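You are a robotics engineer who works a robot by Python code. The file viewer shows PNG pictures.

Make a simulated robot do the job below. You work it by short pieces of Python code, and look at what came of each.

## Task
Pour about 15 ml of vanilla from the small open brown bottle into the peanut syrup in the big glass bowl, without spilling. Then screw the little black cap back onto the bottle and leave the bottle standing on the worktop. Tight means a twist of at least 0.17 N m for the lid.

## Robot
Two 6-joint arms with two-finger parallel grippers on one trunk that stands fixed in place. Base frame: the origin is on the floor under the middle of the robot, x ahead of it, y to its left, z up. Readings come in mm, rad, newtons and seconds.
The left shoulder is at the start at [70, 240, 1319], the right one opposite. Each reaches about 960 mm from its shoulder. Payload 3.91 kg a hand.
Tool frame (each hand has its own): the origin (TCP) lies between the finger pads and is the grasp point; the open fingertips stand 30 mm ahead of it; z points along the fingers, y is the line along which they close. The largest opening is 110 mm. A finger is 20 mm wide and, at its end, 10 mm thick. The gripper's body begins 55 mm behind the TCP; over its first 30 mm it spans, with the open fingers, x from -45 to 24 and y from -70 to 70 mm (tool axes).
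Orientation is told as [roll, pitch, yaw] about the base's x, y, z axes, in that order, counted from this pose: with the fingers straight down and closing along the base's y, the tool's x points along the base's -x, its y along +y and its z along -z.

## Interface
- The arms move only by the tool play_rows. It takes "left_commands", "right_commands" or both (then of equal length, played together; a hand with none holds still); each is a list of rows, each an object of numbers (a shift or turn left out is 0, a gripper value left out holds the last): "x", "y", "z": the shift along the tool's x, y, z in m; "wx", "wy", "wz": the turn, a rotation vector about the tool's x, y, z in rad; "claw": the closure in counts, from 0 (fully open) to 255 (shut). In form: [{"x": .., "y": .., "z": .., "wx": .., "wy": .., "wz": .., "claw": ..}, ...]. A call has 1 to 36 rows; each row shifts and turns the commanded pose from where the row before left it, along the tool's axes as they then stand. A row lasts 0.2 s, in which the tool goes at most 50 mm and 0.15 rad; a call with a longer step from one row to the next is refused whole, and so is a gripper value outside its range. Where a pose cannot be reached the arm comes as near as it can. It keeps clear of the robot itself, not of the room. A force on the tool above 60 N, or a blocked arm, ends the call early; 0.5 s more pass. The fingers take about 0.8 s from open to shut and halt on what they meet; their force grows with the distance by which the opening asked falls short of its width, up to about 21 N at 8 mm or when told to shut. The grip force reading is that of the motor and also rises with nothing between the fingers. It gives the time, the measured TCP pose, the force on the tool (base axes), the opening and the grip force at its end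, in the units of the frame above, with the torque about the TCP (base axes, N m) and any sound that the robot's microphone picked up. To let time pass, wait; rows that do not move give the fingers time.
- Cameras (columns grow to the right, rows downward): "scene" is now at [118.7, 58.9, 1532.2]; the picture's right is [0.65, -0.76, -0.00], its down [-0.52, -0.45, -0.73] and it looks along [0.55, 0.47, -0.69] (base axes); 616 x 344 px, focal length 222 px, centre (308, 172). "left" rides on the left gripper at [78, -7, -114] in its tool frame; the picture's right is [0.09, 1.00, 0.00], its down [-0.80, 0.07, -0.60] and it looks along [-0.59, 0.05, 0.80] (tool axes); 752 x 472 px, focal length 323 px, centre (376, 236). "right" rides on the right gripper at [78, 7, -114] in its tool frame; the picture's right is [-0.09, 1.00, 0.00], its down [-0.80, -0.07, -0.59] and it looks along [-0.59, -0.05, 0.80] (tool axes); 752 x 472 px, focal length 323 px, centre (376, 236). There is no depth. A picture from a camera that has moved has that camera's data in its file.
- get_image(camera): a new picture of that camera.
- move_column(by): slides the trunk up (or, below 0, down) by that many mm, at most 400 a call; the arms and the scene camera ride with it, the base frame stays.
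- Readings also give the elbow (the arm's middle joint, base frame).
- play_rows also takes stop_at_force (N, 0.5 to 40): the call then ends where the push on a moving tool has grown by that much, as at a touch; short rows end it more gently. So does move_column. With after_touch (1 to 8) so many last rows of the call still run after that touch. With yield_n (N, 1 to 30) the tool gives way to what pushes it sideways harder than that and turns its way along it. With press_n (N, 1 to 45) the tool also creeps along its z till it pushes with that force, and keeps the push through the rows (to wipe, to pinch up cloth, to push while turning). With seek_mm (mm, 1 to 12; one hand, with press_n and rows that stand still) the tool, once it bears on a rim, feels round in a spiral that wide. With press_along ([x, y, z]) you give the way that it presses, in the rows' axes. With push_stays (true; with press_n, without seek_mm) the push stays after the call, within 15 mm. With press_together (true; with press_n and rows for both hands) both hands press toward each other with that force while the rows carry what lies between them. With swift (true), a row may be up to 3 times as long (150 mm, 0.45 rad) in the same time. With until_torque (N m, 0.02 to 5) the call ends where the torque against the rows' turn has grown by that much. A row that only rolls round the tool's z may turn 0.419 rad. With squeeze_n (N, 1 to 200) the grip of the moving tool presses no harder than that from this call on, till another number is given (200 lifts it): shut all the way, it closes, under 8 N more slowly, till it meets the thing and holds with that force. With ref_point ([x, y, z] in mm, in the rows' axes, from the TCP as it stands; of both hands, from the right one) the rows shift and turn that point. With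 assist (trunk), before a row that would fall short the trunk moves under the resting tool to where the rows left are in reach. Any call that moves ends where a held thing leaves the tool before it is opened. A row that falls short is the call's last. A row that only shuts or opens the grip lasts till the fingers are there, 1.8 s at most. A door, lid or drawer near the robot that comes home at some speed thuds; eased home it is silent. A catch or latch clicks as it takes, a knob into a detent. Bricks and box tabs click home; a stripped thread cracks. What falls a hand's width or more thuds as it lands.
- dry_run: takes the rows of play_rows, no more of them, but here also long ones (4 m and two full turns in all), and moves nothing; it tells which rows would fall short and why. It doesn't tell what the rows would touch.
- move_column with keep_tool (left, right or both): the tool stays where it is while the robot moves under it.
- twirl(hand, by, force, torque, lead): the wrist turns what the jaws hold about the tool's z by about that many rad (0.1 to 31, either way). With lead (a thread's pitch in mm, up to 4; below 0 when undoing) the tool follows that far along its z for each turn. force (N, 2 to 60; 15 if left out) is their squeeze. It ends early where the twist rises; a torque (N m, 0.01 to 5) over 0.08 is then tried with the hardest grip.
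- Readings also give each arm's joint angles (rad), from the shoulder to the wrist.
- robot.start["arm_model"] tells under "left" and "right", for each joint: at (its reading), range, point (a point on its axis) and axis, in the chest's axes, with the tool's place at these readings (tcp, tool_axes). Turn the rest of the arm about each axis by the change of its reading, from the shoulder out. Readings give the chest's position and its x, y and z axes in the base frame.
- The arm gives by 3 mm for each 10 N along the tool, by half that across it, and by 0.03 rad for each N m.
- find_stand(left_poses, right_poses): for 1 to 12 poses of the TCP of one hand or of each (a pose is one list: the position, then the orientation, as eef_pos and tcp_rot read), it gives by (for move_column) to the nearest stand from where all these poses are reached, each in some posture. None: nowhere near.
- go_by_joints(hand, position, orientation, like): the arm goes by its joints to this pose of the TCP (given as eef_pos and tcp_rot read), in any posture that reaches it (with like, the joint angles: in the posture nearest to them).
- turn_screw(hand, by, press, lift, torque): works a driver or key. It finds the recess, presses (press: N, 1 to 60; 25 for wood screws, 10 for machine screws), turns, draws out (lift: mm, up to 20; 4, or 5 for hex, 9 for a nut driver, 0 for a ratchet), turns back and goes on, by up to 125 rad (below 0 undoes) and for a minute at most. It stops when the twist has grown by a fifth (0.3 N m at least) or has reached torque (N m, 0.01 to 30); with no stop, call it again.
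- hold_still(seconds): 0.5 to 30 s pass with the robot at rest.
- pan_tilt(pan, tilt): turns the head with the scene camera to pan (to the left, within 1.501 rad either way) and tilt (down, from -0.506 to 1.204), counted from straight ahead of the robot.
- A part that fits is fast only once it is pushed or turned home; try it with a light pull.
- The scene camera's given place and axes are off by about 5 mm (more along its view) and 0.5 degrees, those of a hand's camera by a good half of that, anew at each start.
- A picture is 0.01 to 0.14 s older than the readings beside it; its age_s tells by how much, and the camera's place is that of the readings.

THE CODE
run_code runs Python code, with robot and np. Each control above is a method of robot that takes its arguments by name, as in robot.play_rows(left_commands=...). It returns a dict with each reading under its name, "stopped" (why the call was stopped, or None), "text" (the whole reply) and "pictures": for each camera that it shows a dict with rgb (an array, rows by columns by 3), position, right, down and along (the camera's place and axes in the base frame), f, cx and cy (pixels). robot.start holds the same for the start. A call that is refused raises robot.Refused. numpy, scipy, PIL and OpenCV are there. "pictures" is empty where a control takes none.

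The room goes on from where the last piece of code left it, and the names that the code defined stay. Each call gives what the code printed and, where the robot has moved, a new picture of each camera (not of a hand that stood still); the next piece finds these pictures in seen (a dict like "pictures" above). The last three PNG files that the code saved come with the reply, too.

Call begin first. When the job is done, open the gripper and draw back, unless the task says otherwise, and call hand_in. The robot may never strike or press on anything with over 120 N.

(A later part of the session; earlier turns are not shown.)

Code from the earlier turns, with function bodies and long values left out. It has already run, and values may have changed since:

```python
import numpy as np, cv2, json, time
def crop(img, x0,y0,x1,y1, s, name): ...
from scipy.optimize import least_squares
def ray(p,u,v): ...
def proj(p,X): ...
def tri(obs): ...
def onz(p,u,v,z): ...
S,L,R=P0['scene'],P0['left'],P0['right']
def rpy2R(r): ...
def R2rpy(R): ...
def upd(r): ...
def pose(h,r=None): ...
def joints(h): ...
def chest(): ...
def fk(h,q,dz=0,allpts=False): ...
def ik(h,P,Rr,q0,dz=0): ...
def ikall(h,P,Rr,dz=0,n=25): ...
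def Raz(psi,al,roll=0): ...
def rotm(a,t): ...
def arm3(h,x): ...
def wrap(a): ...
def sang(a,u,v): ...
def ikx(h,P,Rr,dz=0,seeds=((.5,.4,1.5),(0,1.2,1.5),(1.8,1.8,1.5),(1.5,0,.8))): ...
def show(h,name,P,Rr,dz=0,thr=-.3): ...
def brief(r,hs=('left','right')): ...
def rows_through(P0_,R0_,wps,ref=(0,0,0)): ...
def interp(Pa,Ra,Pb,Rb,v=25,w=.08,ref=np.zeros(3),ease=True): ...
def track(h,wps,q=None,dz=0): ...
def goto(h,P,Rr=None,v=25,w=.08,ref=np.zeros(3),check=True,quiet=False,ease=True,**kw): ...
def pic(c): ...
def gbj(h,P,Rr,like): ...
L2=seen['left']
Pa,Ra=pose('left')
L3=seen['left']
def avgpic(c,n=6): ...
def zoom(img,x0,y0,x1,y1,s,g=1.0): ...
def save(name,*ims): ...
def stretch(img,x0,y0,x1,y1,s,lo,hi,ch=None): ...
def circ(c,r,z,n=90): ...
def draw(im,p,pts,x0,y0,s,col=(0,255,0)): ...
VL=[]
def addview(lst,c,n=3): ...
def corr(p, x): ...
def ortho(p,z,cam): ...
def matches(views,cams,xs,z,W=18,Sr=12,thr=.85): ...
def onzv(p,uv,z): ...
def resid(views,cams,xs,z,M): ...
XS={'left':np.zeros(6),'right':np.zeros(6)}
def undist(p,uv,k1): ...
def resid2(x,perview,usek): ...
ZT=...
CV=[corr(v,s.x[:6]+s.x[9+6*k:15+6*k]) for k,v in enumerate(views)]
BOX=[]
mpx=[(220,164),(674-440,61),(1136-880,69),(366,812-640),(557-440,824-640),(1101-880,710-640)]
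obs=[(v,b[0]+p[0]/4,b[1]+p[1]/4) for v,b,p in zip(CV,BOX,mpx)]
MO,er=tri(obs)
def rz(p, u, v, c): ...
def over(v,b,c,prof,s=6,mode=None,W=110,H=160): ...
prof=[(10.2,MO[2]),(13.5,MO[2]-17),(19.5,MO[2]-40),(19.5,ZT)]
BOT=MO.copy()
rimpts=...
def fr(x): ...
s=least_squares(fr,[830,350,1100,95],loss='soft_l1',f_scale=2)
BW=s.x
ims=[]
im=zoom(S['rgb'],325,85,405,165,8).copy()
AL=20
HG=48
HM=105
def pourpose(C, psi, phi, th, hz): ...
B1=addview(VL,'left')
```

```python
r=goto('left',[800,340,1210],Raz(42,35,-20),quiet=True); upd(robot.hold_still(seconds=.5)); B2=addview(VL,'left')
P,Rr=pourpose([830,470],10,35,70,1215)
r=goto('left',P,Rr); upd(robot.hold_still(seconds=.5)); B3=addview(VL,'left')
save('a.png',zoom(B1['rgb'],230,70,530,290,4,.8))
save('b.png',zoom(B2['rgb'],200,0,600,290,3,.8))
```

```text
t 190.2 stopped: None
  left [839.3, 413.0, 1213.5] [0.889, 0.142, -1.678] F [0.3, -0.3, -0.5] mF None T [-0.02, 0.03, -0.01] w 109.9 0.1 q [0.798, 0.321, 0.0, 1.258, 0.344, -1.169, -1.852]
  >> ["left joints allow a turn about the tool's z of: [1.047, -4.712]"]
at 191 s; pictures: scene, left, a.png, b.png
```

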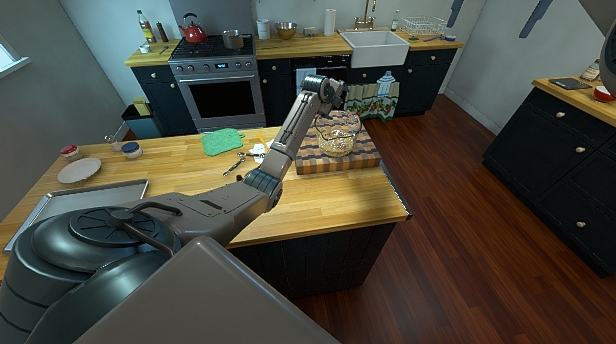

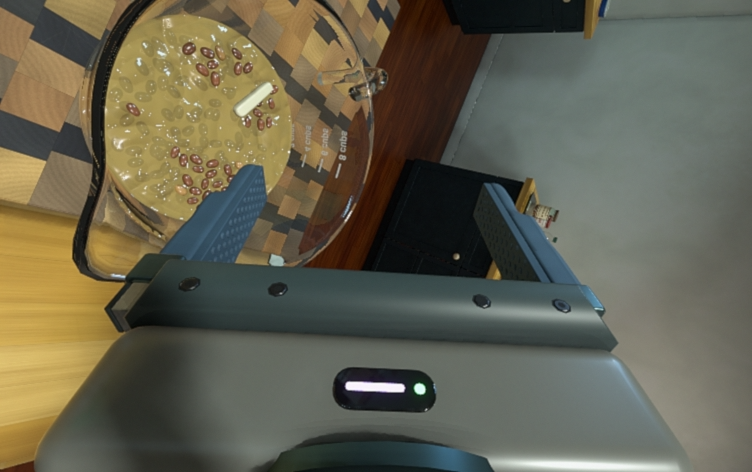

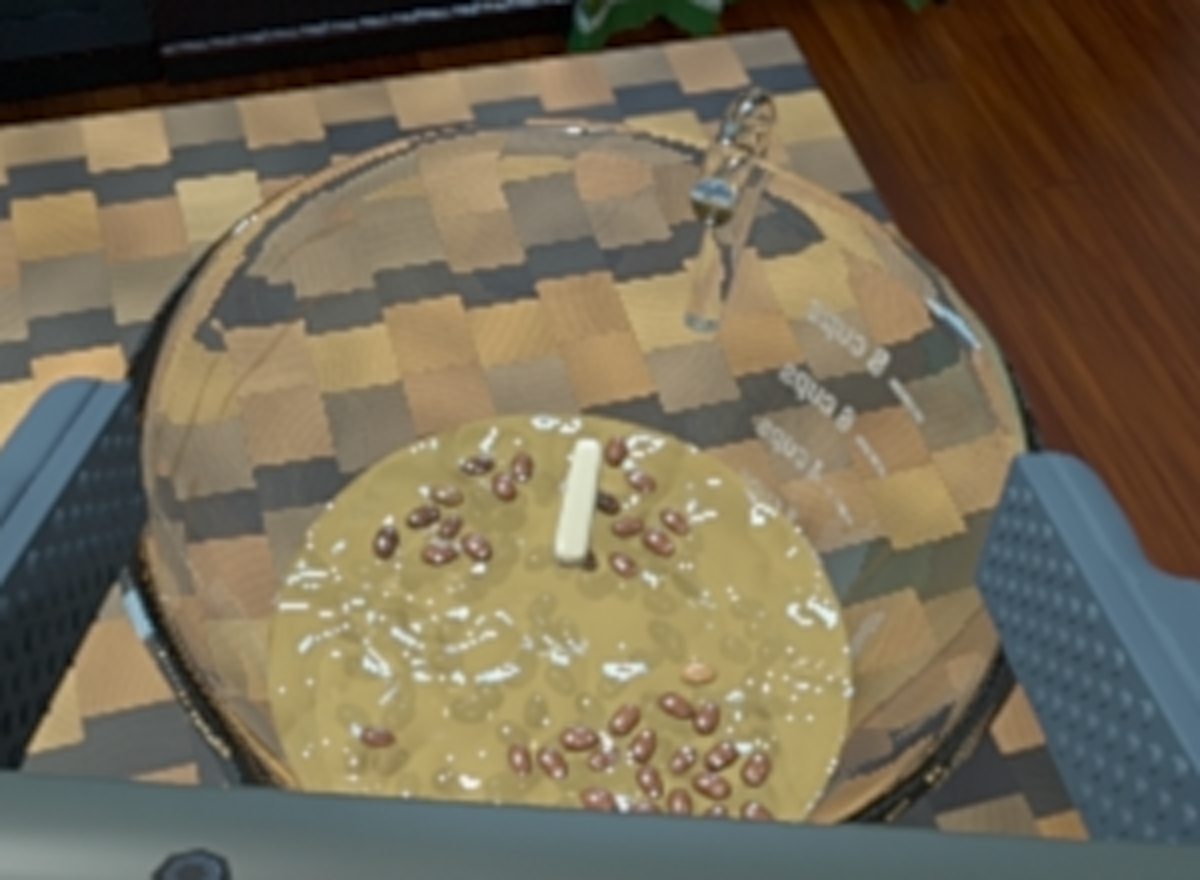

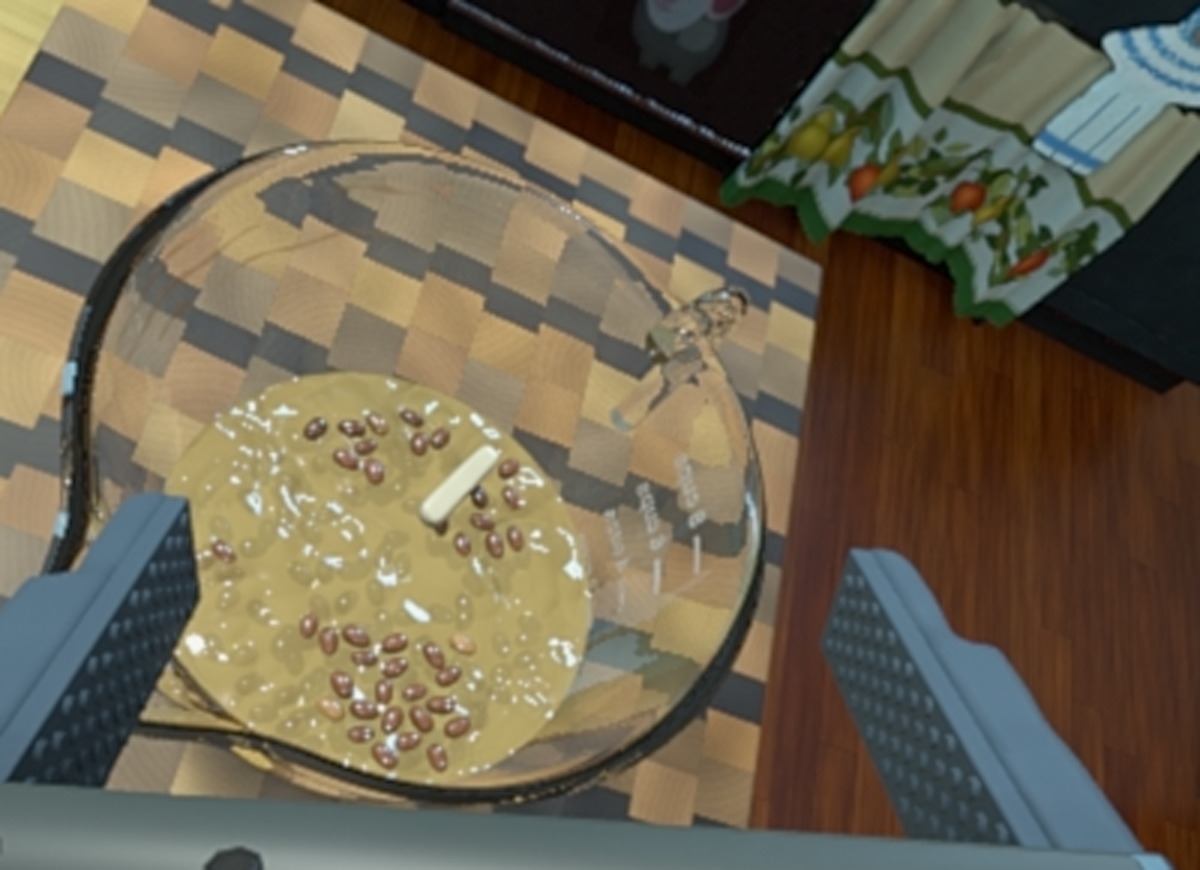

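```python
c1,c2,c3=[corr(b,XS['left']) for b in (B1,B2,B3)]
z1=lambda pts:[(230+x/4,70+y/4) for x,y in pts]; z2=lambda pts:[(200+x/3,y/3) for x,y in pts]
rimpts=[(c1,z1([(570,126),(400,142),(240,226),(150,350),(140,580),(230,770),(890,810),(1000,680),(1025,410),(950,300),(820,185)])),
        (c2,z2([(300,150),(170,205),(90,320),(400,792),(560,785),(700,690),(756,560),(735,400),(570,210),(450,160)])),
        (c3,[(97,100),(105,50),(125,12),(335,25),(368,90),(372,150),(348,213),(310,255)])]
s=least_squares(fr,[870,410,1100,95],loss='soft_l1',f_scale=2); print(s.x,fr(s.x).round(1)); BW=s.x
rimpts=[(c1,z1([(550,415),(400,450),(290,570),(270,680),(300,780),(820,800),(852,680),(810,550),(700,450)])),
        (c2,z2([(340,372),(230,410),(170,490),(590,610),(560,510),(470,415),(540,735),(230,715)])),
        (c3,[(180,14),(135,35),(250,42),(285,100),(290,150),(150,205)])]
s=least_squares(fr,[870,410,1000,75],loss='soft_l1',f_scale=2); print(s.x,fr(s.x).round(1)); SY=s.x
print('peanut',tri([(c1,230+377/4,70+737/4),(c2,200+222/3,550/3),(c3,132,109)]))
print('handle top',tri([(c1,230+755/4,70+100/4),(c2,200+738/3,298/3),(c3,382,78)]))
```

```text
[ 877.935  416.498 1102.475   98.108] [ 1.3  2.6  1.5 -0.8 -2.1  3.5  1.  -0.4  1.9  0.3  3.8 -0.4  0.3  0.1  1.9  0.4 -1.9 -1.8 -0.9 -1.4 -1.8 -1.4  0.   0.6 -3.5  0.7  3.4 -1.7 -3.5]
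[ 878.398  415.772 1013.287   79.355] [ 0.6  1.4  0.3  0.3  0.4  0.8  0.6  0.1  0.9  0.2  0.2 -0.  -1.  -4.5 -4.4  1.4 -0.1  1.2 -3.3  1.1 -1.7  0.8 -3.2]
peanut (array([ 829.914,  446.681, 1012.021]), [0.4639786331358832, 1.722055753231079, 1.3498455756616836])
handle top (array([1012.917,  433.338, 1089.543]), [1.5734622087593966, 0.8749788301397782, 0.9008933913844993])
at 191 s; pictures: none, as the robot has not moved
```

```python
r=goto('left',[700,400,1230],Raz(32,20),quiet=True)
r=goto('left',[400,500,1150],Raz(45,20))
show('right','watch',np.array([770,150,1170.]),Raz(66,0))
show('right','hold',np.array([700,150,962.]),Raz(60,20))
show('right','hold',np.array([700,150,962.]),Raz(75,20))
show('right','prehold',np.array([660,80,990.]),Raz(60,20))
show('left','screw',np.array([700,150,1040.]),Raz(0,90))
show('left','screw',np.array([700,150,1040.]),Raz(180,90))
show('left','set',np.array([700,150,966.]),Raz(0,20))
show('left','set',np.array([700,150,966.]),Raz(-20,20))
show('left','set',np.array([700,150,966.]),Raz(20,20))
```

```text
t 198.9 stopped: None
  left [401.2, 500.4, 1149.9] [0.001, 1.22, -2.361] F [0.3, 0.2, -0.8] mF None T [0.02, -0.03, -0.01] w 109.9 0.2 q [-0.503, 0.935, 0.0, 2.375, -0.429, -1.424, -1.667]
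  >> ["left joints allow a turn about the tool's z of: [1.222, -4.538]"]
right watch 0 
     [ 0.72 -0.34  0.    0.89 -1.87  0.94 -1.48] 0.06 [ 341. -103. 1163.]
     [ 0.72 -0.34  0.    0.89  1.27 -0.94  1.66] 0.06 [ 341. -103. 1163.]
right hold 0 
     [ 0.5  -0.36  0.    0.84 -2.19  0.79 -1.49] 0.04 [ 272.  -94. 1114.]
     [ 0.5  -0.36  0.    0.84  0.95 -0.79  1.65] 0.04 [ 272.  -94. 1114.]
right hold 0 
     [ 0.66 -0.31  0.    0.6  -2.06  1.   -1.68] 0.1 [ 325. -115. 1144.]
     [ 0.66 -0.31  0.    0.6   1.08 -1.    1.46] 0.1 [ 325. -115. 1144.]
right prehold 0 
     [ 0.32 -0.3   0.    1.23 -2.28  0.99 -1.33] 0.1 [ 213. -116. 1076.]
     [ 0.32 -0.3   0.    1.23  0.86 -0.99  1.81] 0.1 [ 213. -116. 1076.]
left screw 0 
     [ 0.71 -0.16  0.    1.14 -0.12 -1.86 -3.07] -0.07 [ 350.  177. 1147.]
     [ 0.71 -0.16  0.    1.14  3.02  1.86  0.07] -0.15 [ 350.  177. 1147.]
left screw 0 
     [ 0.71 -0.16  0.    1.14 -0.12 -1.86  0.07] 0.15 [ 350.  177. 1147.]
     [ 0.71 -0.16  0.    1.14  3.02  1.86 -3.07] -0.15 [ 350.  177. 1147.]
left set 0 
     [ 0.18 -0.19  0.    1.4   2.87  0.36  0.09] -0.01 [ 162.  165. 1048.]
     [ 0.18 -0.19  0.    1.4  -0.27 -0.36 -3.05] -0.05 [ 162.  165. 1048.]
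left set 0 
     [ 0.2  -0.06  0.    1.39 -2.49  0.5  -0.77] 0.34 [ 172.  216. 1044.]
     [ 0.2  -0.06  0.    1.39  0.65 -0.5   2.37] 0.34 [ 172.  216. 1044.]
left set 0 
     [ 0.22 -0.3   0.    1.31  1.96  0.52  0.97] 0.11 [ 175.  122. 1062.]
     [ 0.22 -0.3   0.    1.31 -1.18 -0.52 -2.17] 0.11 [ 175.  122. 1062.]
at 199 s; pictures: scene, left
```

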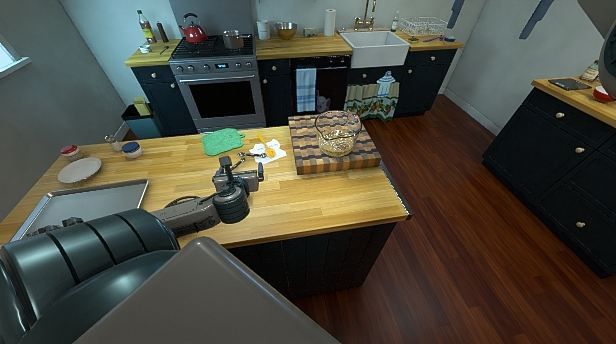

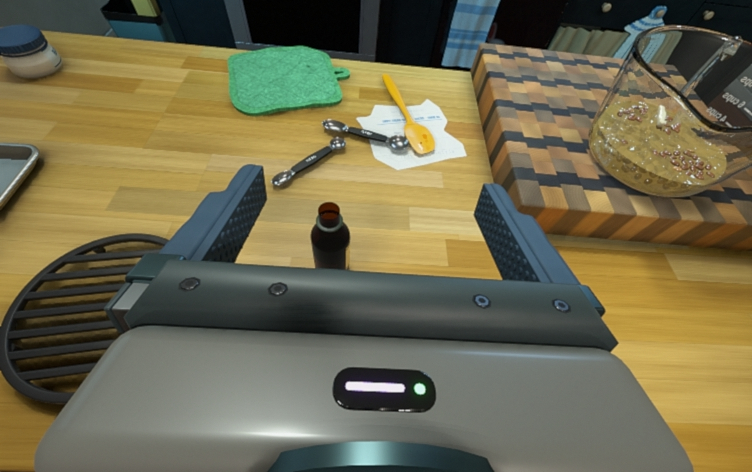

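```python
qa=joints('right')
Pt,Rt=np.array([780,120,1230.]),Raz(60,5)
show('right','x',Pt,Rt)
qb=[s[0] for s in ikx('right',Pt,Rt) if s[0][5]<0 and s[1]>0][0]
for s in np.linspace(0,1,7):
    P,Rr,pts=fk('right',qa+(qb-qa)*s,0,True); print('  ',P.round(),Rr[:,2].round(2),pts[3].round(),pts[5].round())
try:
    r=gbj('right',Pt,Rt,qb)
except robot.Refused as e: print('refused',e)
```

```text
right x 0 
     [ 0.72 -0.34  0.    1.12 -2.16  0.96 -1.15] 0.06 [ 340. -102. 1163.]
     [ 0.72 -0.34  0.    1.12  0.98 -0.96  1.99] 0.06 [ 340. -102. 1163.]
   [ 711.   53. 1563.] [ 0. -0. -1.] [ 406.  -83. 1617.] [ 711.   53. 1753.]
   [ 756.   94. 1489.] [ 0.05  0.25 -0.97] [ 437.  -86. 1542.] [ 746.   46. 1672.]
   [ 786.  128. 1422.] [ 0.1   0.5  -0.86] [ 452.  -89. 1462.] [ 767.   34. 1586.]
   [ 801.  151. 1364.] [ 0.16  0.7  -0.7 ] [ 449.  -93. 1380.] [ 771.   18. 1497.]
   [ 805.  158. 1314.] [ 0.24  0.83 -0.5 ] [ 428.  -96. 1300.] [ 759.   -0. 1408.]
   [ 798.  148. 1270.] [ 0.36  0.89 -0.28] [ 391.  -99. 1227.] [ 730.  -21. 1324.]
   [ 780.  120. 1230.] [ 0.5   0.86 -0.09] [ 340. -102. 1163.] [ 685.  -44. 1247.]
refused it found no way there; nothing moved
at 199 s; pictures: scene
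```

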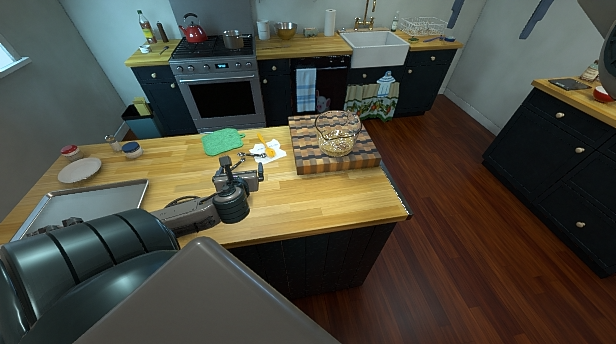

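```python
def dry(h,wps):
    Pa,Ra=pose(h); return robot.dry_run(**{h+'_commands':rows_through(Pa,Ra,[(np.array(p,float),r_) for p,r_ in wps])})['text']
def PO(P,Rr): return [float(x) for x in P]+[float(x) for x in R2rpy(Rr)]
print(dry('right',[([780,120,1230],Raz(60,5))]))
print(dry('right',[([780,20,1400],Raz(120,60)),([780,20,1230],Raz(60,5))]))
for P,Rr in [([780,120,1230],Raz(60,5)),([700,150,962],Raz(60,20)),([700,150,962],Raz(75,20)),([720,110,962],Raz(75,20)),([730,80,962],Raz(75,20)),([740,60,962],Raz(80,20))]:
    print(P,robot.find_stand(right_poses=[PO(P,Rr)])['text'])
    show('right','',np.array(P,float),Rr)
```

```text
right hand would fall short: row 1 (row 1: joint 2, 3, 5 at its end (1 is at the shoulder); short by 322.0 mm and 2.251 rad; the last pose is in reach with the trunk moved by -100.0 mm; with assist the robot looks for a place from which the rows are in reach)
right hand would fall short: row 1 (row 1: joint 2, 3, 5 at its end (1 is at the shoulder); short by 162.0 mm and 1.065 rad; another posture of the arm reaches the last pose; with assist the robot looks for a place from which the rows are in reach)
[780, 120, 1230] by: -200.0
right  0 
     [ 0.72 -0.34  0.    1.12 -2.16  0.96 -1.15] 0.06 [ 340. -102. 1163.]
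     [ 0.72 -0.34  0.    1.12  0.98 -0.96  1.99] 0.06 [ 340. -102. 1163.]
[700, 150, 962] by: -800.0
right  0 
     [ 0.5  -0.36  0.    0.84 -2.19  0.79 -1.49] 0.04 [ 272.  -94. 1114.]
     [ 0.5  -0.36  0.    0.84  0.95 -0.79  1.65] 0.04 [ 272.  -94. 1114.]
[700, 150, 962] by: -600.0
right  0 
     [ 0.66 -0.31  0.    0.6  -2.06  1.   -1.68] 0.1 [ 325. -115. 1144.]
     [ 0.66 -0.31  0.    0.6   1.08 -1.    1.46] 0.1 [ 325. -115. 1144.]
[720, 110, 962] by: -400.0
right  0 
     [ 0.71 -0.24  0.    0.54 -2.    1.03 -1.72] 0.16 [ 344. -139. 1151.]
     [ 0.71 -0.24  0.    0.54  1.14 -1.03  1.42] 0.16 [ 344. -139. 1151.]
[730, 80, 962] by: -400.0
right  0 
     [ 0.73 -0.2   0.    0.52 -1.96  1.06 -1.73] 0.2 [ 352. -157. 1154.]
     [ 0.73 -0.2   0.    0.52  1.18 -1.06  1.41] 0.2 [ 352. -157. 1154.]
[740, 60, 962] by: -400.0
right  0 
     [ 0.92 -0.16  0.    0.15 -1.85  1.11 -1.95] 0.12 [ 405. -173. 1212.]
     [ 0.92 -0.16  0.    0.15  1.29 -1.11  1.19] 0.12 [ 405. -173. 1212.]
at 199 s; pictures: scene
```

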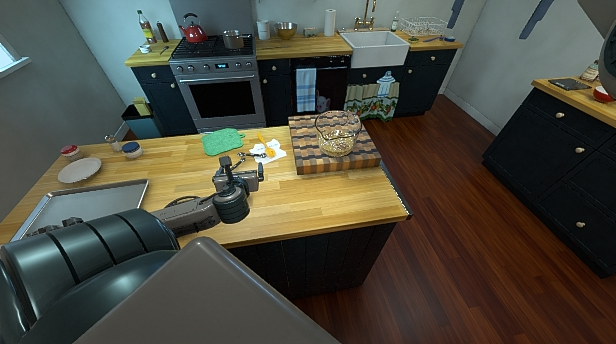

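```python
t=time.time()
def fs(**k):
    r=robot.find_stand(**k); return r.get('by',r['text'])
for h,sg in (('right',1),('left',-1)):
  for q1 in (0.2,0.5,0.8,1.0,1.2,1.5):
    row=[]
    for q2 in (0.0,-0.08,-0.15,-0.22,-0.29,-0.36):
        P,Rr=fk(h,[q1,q2,0,0.9,sg*1.0,-0.9,sg*1.6]); row.append(fs(**{h+'_poses':[PO(P,Rr)]}))
    print(h,q1,row,round(time.time()-t))
```

```text
right 0.2 [-200.0, -200.0, -100.0, 0.0, None, None] 1
right 0.5 [-200.0, -200.0, -200.0, -400.0, -600.0, -800.0] 1
right 0.8 [-200.0, -200.0, -200.0, -200.0, -200.0, -200.0] 1
right 1.0 [-100.0, -100.0, -100.0, -100.0, 0.0, 0.0] 2
right 1.2 [0.0, 0.0, 0.0, 0.0, 0.0, 0.0] 2
right 1.5 [0.0, 0.0, 0.0, 0.0, 0.0, 0.0] 3
left 0.2 [-200.0, -200.0, -100.0, 0.0, None, None] 3
left 0.5 [-200.0, -200.0, -200.0, -400.0, None, None] 4
left 0.8 [-200.0, -200.0, -200.0, -200.0, -200.0, -200.0] 4
left 1.0 [-100.0, -100.0, -100.0, -100.0, 0.0, 0.0] 5
left 1.2 [0.0, 0.0, 0.0, 0.0, 0.0, 0.0] 5
left 1.5 [0.0, 0.0, None, None, None, None] 6
at 199 s; pictures: scene
```

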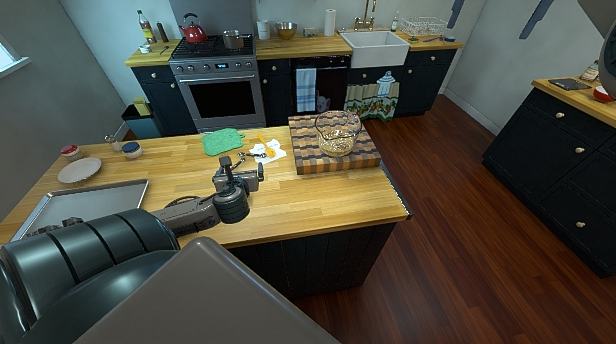

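```python
print(fs(left_poses=[PO([778.3,377.6,1202.3],Raz(25,25))]), fs(left_poses=[PO([374.3,515.8,1031.4],Raz(45,10))]), fs(left_poses=[PO(*pose('left'))]))
qa=joints('left')
for qb in ([0.5,0.0,0,0.9,-1,-.9,-1.6],[0.5,-0.15,0,0.9,-1,-.9,-1.6],[0.5,-0.25,0,0.9,-1,-.9,-1.6],[0.5,-0.36,0,0.9,-1,-.9,-1.6],[0.8,-0.36,0,0.9,-1,-.9,-1.6]):
    qb=np.array(qb); print(qb,dry('left',[fk('left',qa+(qb-qa)*s) for s in np.linspace(.1,1,10)]))
qa=joints('right')
for qb in ([1.5,-0.2,0,0.9,1,-1.2,1.6],[0.72,-0.34,0,1.12,0.98,-0.96,1.99],[0.5,-0.36,0,0.84,0.95,-0.79,1.65]):
    qb=np.array(qb); print(qb,dry('right',[fk('right',qa+(qb-qa)*s) for s in np.linspace(.1,1,10)]))
```

```text
0.0 0.0 0.0
[ 0.5  0.   0.   0.9 -1.  -0.9 -1.6] every row is in reach
[ 0.5  -0.15  0.    0.9  -1.   -0.9  -1.6 ] every row is in reach
[ 0.5  -0.25  0.    0.9  -1.   -0.9  -1.6 ] every row is in reach
[ 0.5  -0.36  0.    0.9  -1.   -0.9  -1.6 ] left hand would fall short: row 9, 10 (row 9: the arm would meet the robot's body; short by 17.0 mm and 0.017 rad; no clear posture reaches the last pose from here; it does with the tool turned by [-0.384, 0.314, -0.192] rad about the base axes; with assist the robot looks for a place from which the rows are in reach)
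[ 0.8  -0.36  0.    0.9  -1.   -0.9  -1.6 ] left hand would fall short: row 10 (row 10: the arm would meet the robot's body; short by 8.0 mm and 0.017 rad; the last pose is in reach with the trunk moved by -200.0 mm; with assist the robot looks for a place from which the rows are in reach)
[ 1.5 -0.2  0.   0.9  1.  -1.2  1.6] every row is in reach
[ 0.72 -0.34  0.    1.12  0.98 -0.96  1.99] right hand would fall short: row 10 (row 10: the arm would meet the robot's body; short by 8.0 mm and 0.052 rad; the last pose is in reach with the trunk moved by -100.0 mm; with assist the robot looks for a place from which the rows are in reach)
[ 0.5  -0.36  0.    0.84  0.95 -0.79  1.65] right hand would fall short: row 8, 9, 10 (row 8: the arm would meet the robot's body; short by 11.0 mm and 0.052 rad; the last pose is in reach with the trunk moved by -750.0 mm; with assist the robot looks for a place from which the rows are in reach)
at 199 s; pictures: scene
```

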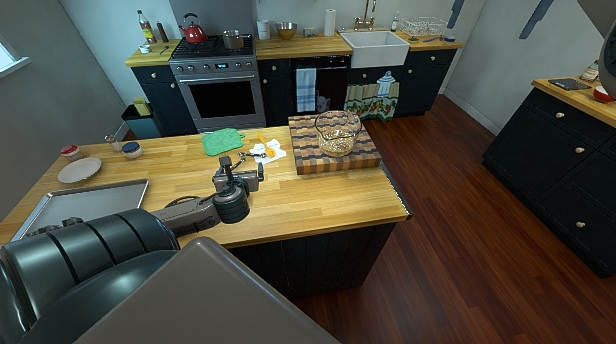

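```python
for p,pts in [(R,[(348,78),(400,5),(450,160)]),(corr(L,XS['left']),[(400,3),(300,98),(262,138),(170,230)]),(CV[4],[(600,276),(740,253)]),(CV[0],[(20,419),(740,446)])]:
    X=onzv(p,np.array(pts,float),920.); print(np.c_[X[:,:2],X[:,0]+X[:,1],X[:,0]-X[:,1]].round())
def best(h,P,Rr,dz):
    o=[s[0] for s in ikx(h,np.array(P,float),Rr,dz,seeds=((.5,0,1.2),)) if s[0][5]<0]
    return o[0] if o else None
for dz in (0,-100):
  for xb,yb in [(700,130),(720,120),(740,110),(740,130),(760,120),(780,130)]:
    ql=best('left',[xb,yb,968],Raz(4,20),dz); qs_=best('left',[xb,yb,1040],Raz(180,90),dz)
    print(dz,xb,yb,'set',None if ql is None else ql[[0,1,5,6]].round(2),'screw',None if qs_ is None else qs_[[0,1,3,5]].round(2),end=' | ')
    for az in (60,70,80):
        q=best('right',[xb,yb,965],Raz(az,15),dz); print(az,None if q is None else q[[0,1,3]].round(2),end=' ')
    print()
```

```text
[[ 747.    2.  749.  746.]
 [ 649.   99.  748.  550.]
 [ 920.  191. 1111.  729.]]
[[ 274.  474.  748. -199.]
 [ 418.  323.  741.   94.]
 [ 493.  251.  745.  242.]
 [ 720.   26.  745.  694.]]
[[449. 315. 765. 134.]
 [526. 237. 763. 289.]]
[[ 135.  624.  758. -489.]
 [ 575.  182.  757.  392.]]
0 700 130 set [ 0.19 -0.25 -0.36 -2.8 ] screw [ 0.72 -0.19  1.12 -1.85] | 60 [ 0.48 -0.32  0.85] 70 [ 0.58 -0.29  0.71] 80 [ 0.72 -0.26  0.47] 
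0 720 120 set [ 0.24 -0.26 -0.35 -2.73] screw [ 0.78 -0.2   1.01 -1.8 ] | 60 [ 0.55 -0.3   0.76] 70 [ 0.66 -0.26  0.58] 80 None 
0 740 110 set [ 0.3  -0.26 -0.34 -2.65] screw [ 0.85 -0.2   0.88 -1.74] | 60 [ 0.62 -0.27  0.65] 70 [ 0.76 -0.24  0.4 ] 80 None 
0 740 130 set [ 0.29 -0.23 -0.35 -2.71] screw [ 0.84 -0.17  0.9  -1.75] | 60 [ 0.65 -0.3   0.59] 70 [ 0.81 -0.26  0.3 ] 80 None 
0 760 120 set [ 0.35 -0.24 -0.33 -2.62] screw [ 0.92 -0.18  0.75 -1.68] | 60 [ 0.75 -0.27  0.43] 70 None 80 None 
0 780 130 set [ 0.41 -0.21 -0.32 -2.58] screw [ 1.01 -0.15  0.58 -1.6 ] | 60 None 70 None 80 None 
-100 700 130 set [ 0.2  -0.31 -0.6  -3.05] screw [ 0.81 -0.21  1.25 -2.06] | 60 [ 0.45 -0.38  1.18] 70 [ 0.53 -0.33  1.07] 80 [ 0.62 -0.3   0.93] 
-100 720 120 set [ 0.25 -0.31 -0.59 -3.01] screw [ 0.86 -0.21  1.14 -2.01] | 60 [ 0.5  -0.35  1.11] 70 [ 0.58 -0.3   0.99] 80 [ 0.69 -0.27  0.83] 
-100 740 110 set [ 0.31 -0.31 -0.57 -2.96] screw [ 0.92 -0.22  1.02 -1.95] | 60 [ 0.56 -0.31  1.03] 70 [ 0.64 -0.27  0.9 ] 80 [ 0.76 -0.24  0.71] 
-100 740 130 set [ 0.3  -0.27 -0.59 -2.98] screw [ 0.92 -0.18  1.04 -1.96] | 60 [ 0.57 -0.34  1.  ] 70 [ 0.66 -0.3   0.86] 80 [ 0.78 -0.27  0.67] 
-100 760 120 set [ 0.36 -0.28 -0.57 -2.93] screw [ 0.98 -0.19  0.91 -1.9 ] | 60 [ 0.63 -0.31  0.91] 70 [ 0.73 -0.27  0.75] 80 [ 0.87 -0.24  0.5 ] 
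-100 780 130 set [ 0.41 -0.25 -0.56 -2.91] screw [ 1.05 -0.16  0.78 -1.83] | 60 [ 0.71 -0.31  0.76] 70 [ 0.83 -0.27  0.56] 80 None
at 199 s; pictures: none, as the robot has not moved
```

```python
qb=np.array([1.4,-0.2,0,0.9,0.9,-1.3,1.5]); P,Rr=fk('right',qb); print(P)
r=gbj('right',P,Rr,qb)
Pt,Rt=np.array([760,90,1170.]),Raz(64,3)
show('right','x',Pt,Rt)
Pa,Ra=pose('right'); print(dry('right',interp(Pa,Ra,Pt,Rt,50,.15)))
print(dry('right',[(Pt,Rt),([700,55,990],Raz(65,15)),([730,120,965],Raz(65,15))]))
```

```text
[ 829.688   54.806 1571.84 ]
Traceback (most recent call last):
  File "code34", line 3, in <module>
    r=gbj('right',P,Rr,qb)
  File "code10", line 3, in gbj
    r=upd(robot.go_by_joints(hand=h,position=[float(x) for x in P],orientation=[float(x) for x in R2rpy(Rr)],like=[float(x) for x in like])); brief(r,(h,)); print(r['chest position']); return r
          ~~~~~~~~~~~~~~~~~~^^^^^^^^^^^^^^^^^^^^^^^^^^^^^^^^^^^^^^^^^^^^^^^^^^^^^^^^^^^^^^^^^^^^^^^^^^^^^^^^^^^^^^^^^^^^^^^^^^^^^^^^^^^^^^^
Refused: it found no way there; nothing moved
at 199 s; pictures: scene
```

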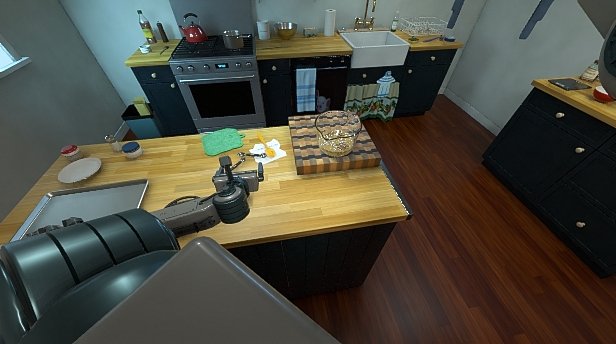

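```python
def jrows(h,qb,n):
    qa=joints(h); Pa,Ra=pose(h); Pm,Rm=fk(h,qa); wps=[]
    ws=np.r_[.35,.7,np.ones(n-4),.6,.3]; ss=np.cumsum(ws)/ws.sum()
    for s in ss:
        P,Rr=fk(h,qa+(np.array(qb)-qa)*s); wps.append((P+(Pa-Pm)*(1-s),Rr))
    return rows_through(Pa,Ra,wps)
qb=np.array([1.1,-0.2,0,0.95,0.9,-1.1,1.7]); print(fk('right',qb)[0])
rows=jrows('right',qb,26)
d=robot.dry_run(right_commands=rows)['text']; print(d)
if 'every row' in d:
    r=upd(robot.play_rows(right_commands=rows)); brief(r,('right',))
```

```text
[ 860.941   44.544 1385.775]
every row is in reach
t 205.3 stopped: None
  right [858.3, 43.1, 1386.3] [1.196, 0.964, -0.875] F [0.2, -0.8, -0.2] mF None T [0.02, -0.01, 0.01] w 109.8 0.0 q [1.089, -0.197, 0.0, 0.986, 0.899, -1.115, 1.716]
  >> ["right joints allow a turn about the tool's z of: [1.222, -4.712]"]
at 205 s; pictures: scene, right
```

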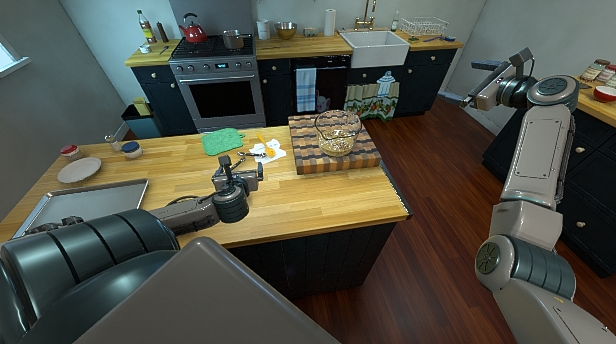

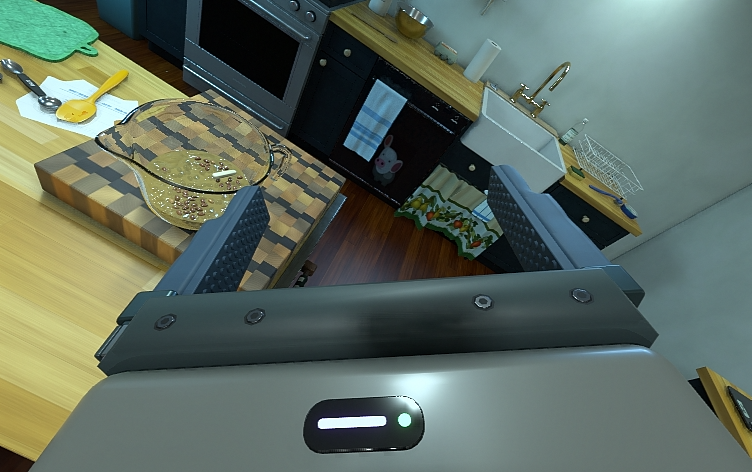

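```python
Pt,Rt=np.array([765,90,1170.]),Raz(64,3)
show('right','x',Pt,Rt)
Pa,Ra=pose('right'); d=dry('right',interp(Pa,Ra,Pt,Rt,50,.15)); print(d)
if 'every row' in d:
    r=goto('right',Pt,Rt)
    print(dry('right',[([700,55,1000],Raz(65,15)),([730,120,965],Raz(65,15))]))
```

```text
right x 0 
     [ 0.65 -0.27  0.    1.08 -1.96  1.01 -1.33] 0.13 [ 327. -130. 1137.]
     [ 0.65 -0.27  0.    1.08  1.18 -1.01  1.81] 0.13 [ 327. -130. 1137.]
every row is in reach
t 208.5 stopped: None
  right [766.4, 89.8, 1171.1] [-0.002, 1.517, -2.027] F [0.1, -0.7, 0.0] mF None T [-0.01, 0.03, -0.04] w 109.8 0.0 q [0.651, -0.269, 0.0, 1.087, 1.182, -1.012, 1.815]
  >> ["right joints allow a turn about the tool's z of: [1.047, -4.712]"]
every row is in reach
at 208 s; pictures: scene, right
```

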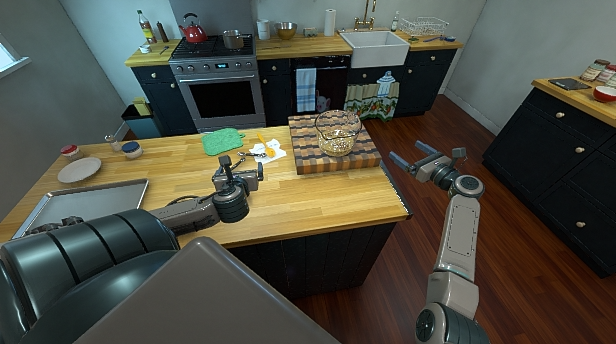

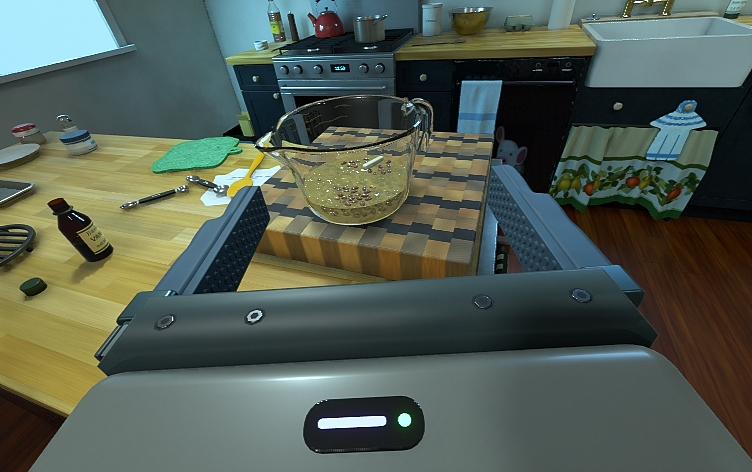

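```python
RG=Raz(45,AL); u45=np.array([1,1,0])/2**.5
PG=np.array([BOT[0],BOT[1],919.5+HG])
r=goto('left',PG-u45*75+[0,0,60],RG,quiet=True)
r=goto('left',PG-u45*50+[0,0,8],RG,v=12)
upd(robot.hold_still(seconds=.5)); G0=avgpic('left',12); G0['P'],G0['R']=pose('left')
g=corr(G0,XS['left'])
prof=[(9.7,BOT[2]),(19.7,984),(19.7,919.5)]
im=zoom(G0['rgb'],290,20,450,280,4,.6).copy()
for r_,z in prof: draw(im,g,circ(BOT,r_,z),290,20,4)
save('a.png',im,stretch(G0['rgb'],290,20,450,280,4,-2,12,'rg'))
# check on fingertips
Pa,Ra=pose('left')
for q in ([10,-55,30],[-10,-55,30],[10,55,30],[-10,55,30]): print(q,proj(G0,Pa+Ra@q).round(1),proj(g,Pa+Ra@q).round(1))
save('b.png',zoom(G0['rgb'],220,150,290,220,8,.6),zoom(G0['rgb'],455,170,525,240,8,.6))
```

```text
t 212.9 stopped: None
  left [414.8, 560.4, 974.6] [0.0, 1.222, -2.352] F [0.5, 0.0, 0.0] mF None T [-0.01, 0.0, 0.0] w 109.9 0.1 q [-0.461, 0.639, 0.0, 1.868, -0.723, -0.935, -1.552]
  >> ["left joints allow a turn about the tool's z of: [1.396, -4.538]"]
[10, -55, 30] [266.2 168.1] [263.2 172.8]
[-10, -55, 30] [270.7 204.4] [268.  208.7]
[10, 55, 30] [493.2 186. ] [490.8 190.5]
[-10, 55, 30] [481.8 219.9] [479.4 223.9]
at 213 s; pictures: scene, left, a.png, b.png
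```

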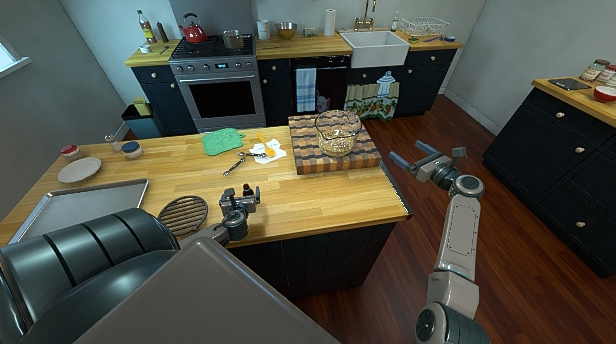

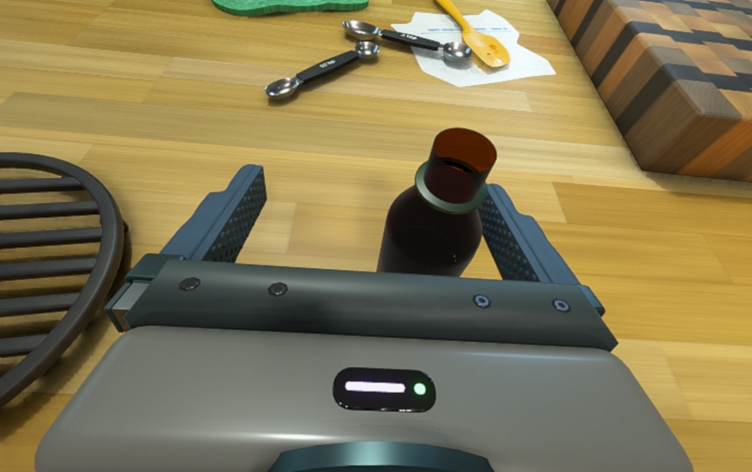

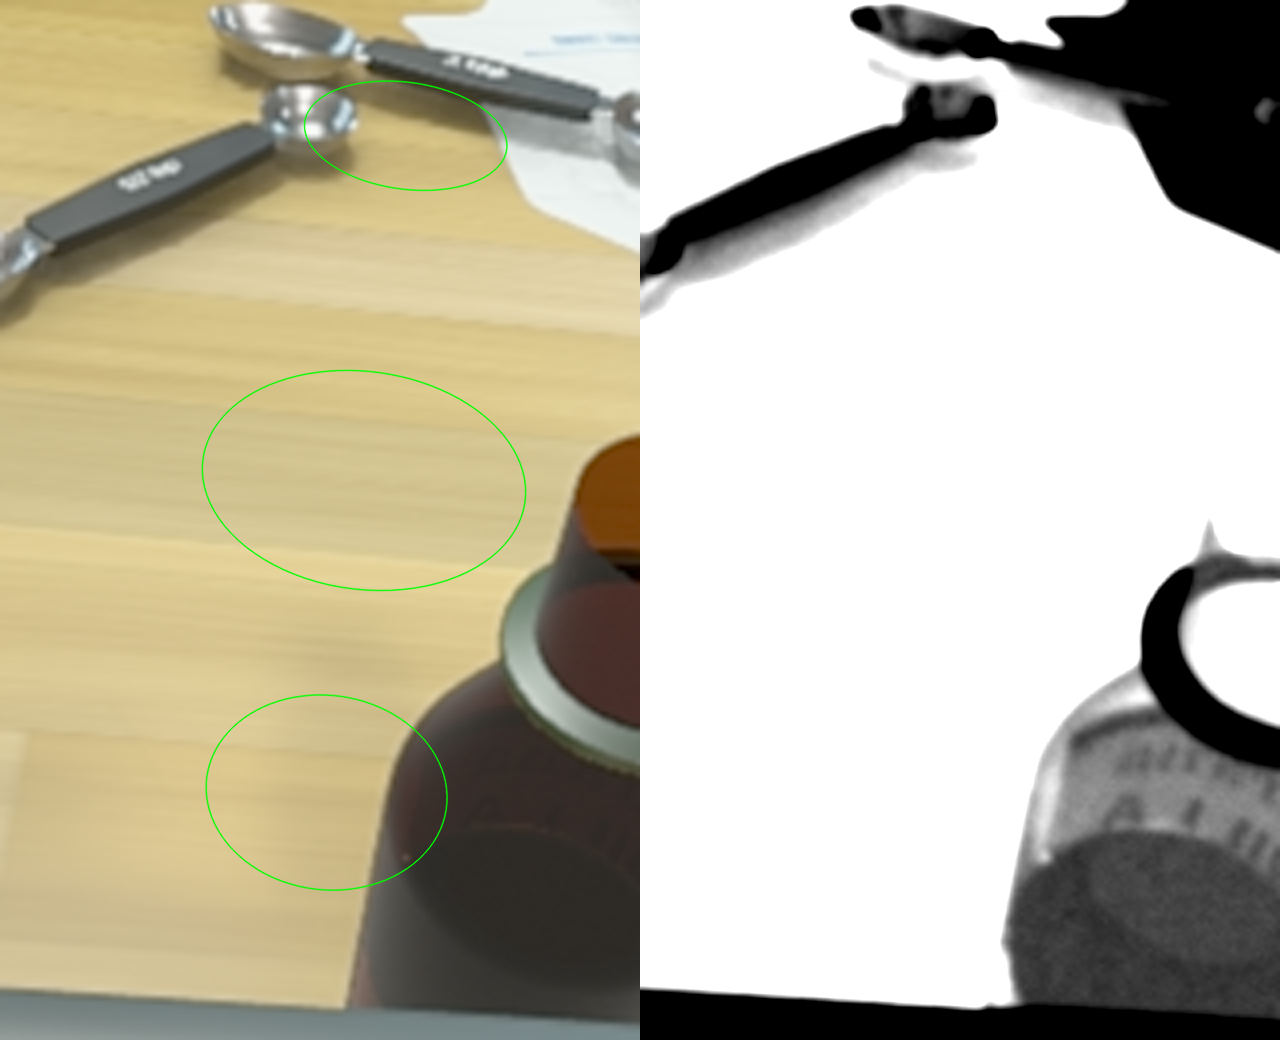

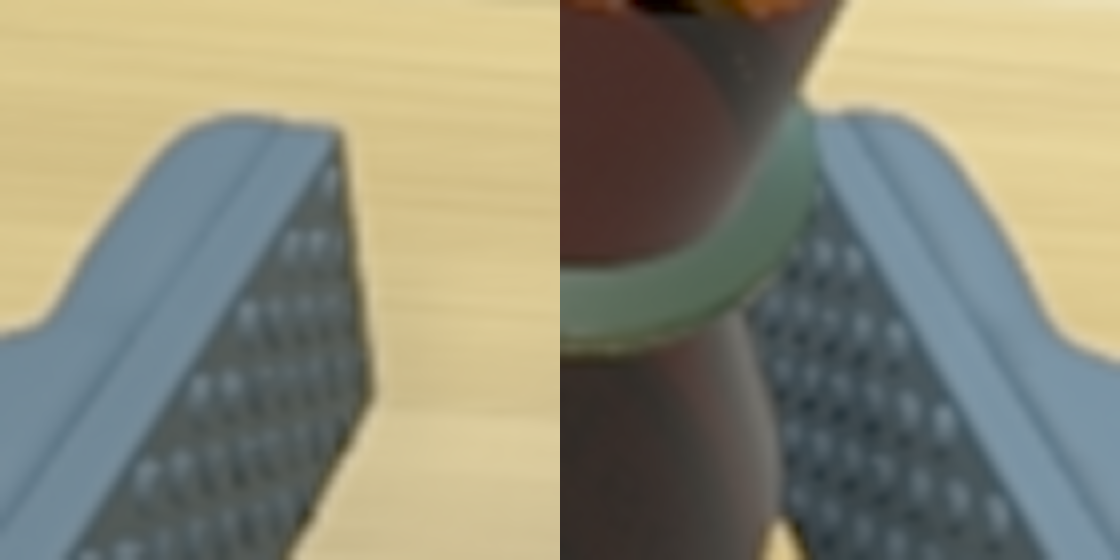

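```python
print('mouth now',onz(g,463,152,BOT[2]),'expected',BOT)
print('cam',G0['position'],G0['along'],pose('left'))
Sn=avgpic('scene',4); Rn=avgpic('right',4)
print('scene pred',proj(Sn,BOT),'right pred',proj(Rn,BOT))
print('spoon',onz(g,281,89,926),onz(CV[1],293,143,926))
a=zoom(Sn['rgb'],205,160,295,240,7).copy(); b=zoom(Rn['rgb'],0,170,160,310,4).copy()
for r_,z in prof:
    draw(a,Sn,circ(BOT,r_,z),205,160,7); draw(b,Rn,circ(BOT,r_,z),0,170,4)
save('a.png',a,b)
```

```text
mouth now [ 428.992  544.807 1024.626] expected [ 450.092  596.634 1024.626]
cam [ 353.3  511.3 1087.1] [ 0.427  0.356 -0.831] (array([414.8, 560.5, 974.4]), array([[ 0.241,  0.71 ,  0.662],
       [ 0.243, -0.704,  0.667],
       [ 0.94 ,  0.   , -0.342]]))
scene pred [238.757 176.867] right pred [ 57.553 198.259]
spoon [477.394 737.477 926.   ] [478.394 739.441 926.   ]
at 213 s; pictures: a.png
```

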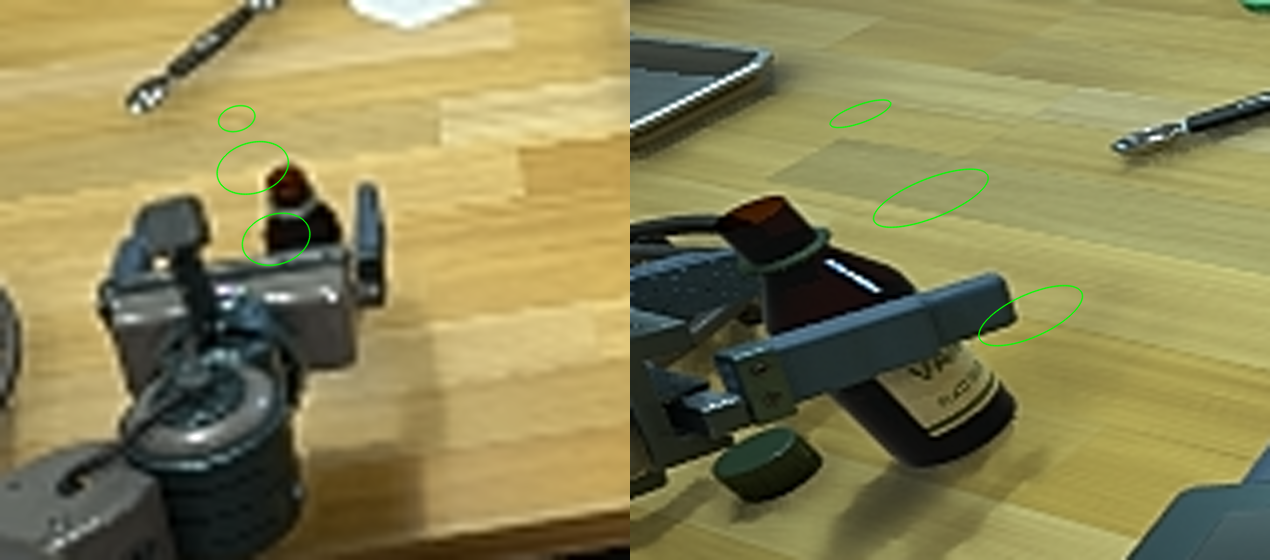

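```python
print(tri([(g,463,152),(Rn,(758-630)/4,170+214/4),(Sn,205+287/7,160+183/7)]))
Pa,Ra=pose('left')
r=goto('left',Pa-u45*65+[0,0,35],Ra,v=10,stop_at_force=4)
upd(robot.hold_still(seconds=1.5)); G1=avgpic('left',12); G1['P'],G1['R']=pose('left')
Rn2=avgpic('right',4)
save('a.png',zoom(G1['rgb'],250,0,560,290,3,.7))
save('b.png',zoom(Rn2['rgb'],0,150,220,330,5))
```

```text
(array([ 431.279,  542.866, 1021.643]), [3.082496202863807, 3.3303050814034547, 2.674288194571038])
t 217.0 stopped: None
  left [367.5, 515.6, 1008.3] [0.0, 1.222, -2.352] F [0.0, -0.3, 0.1] mF None T [0.02, 0.0, 0.03] w 109.9 0.2 q [-0.595, 0.623, 0.0, 2.079, -0.754, -1.056, -1.574]
  >> ["left joints allow a turn about the tool's z of: [1.396, -4.538]"]
at 219 s; pictures: scene, left, a.png, b.png
```

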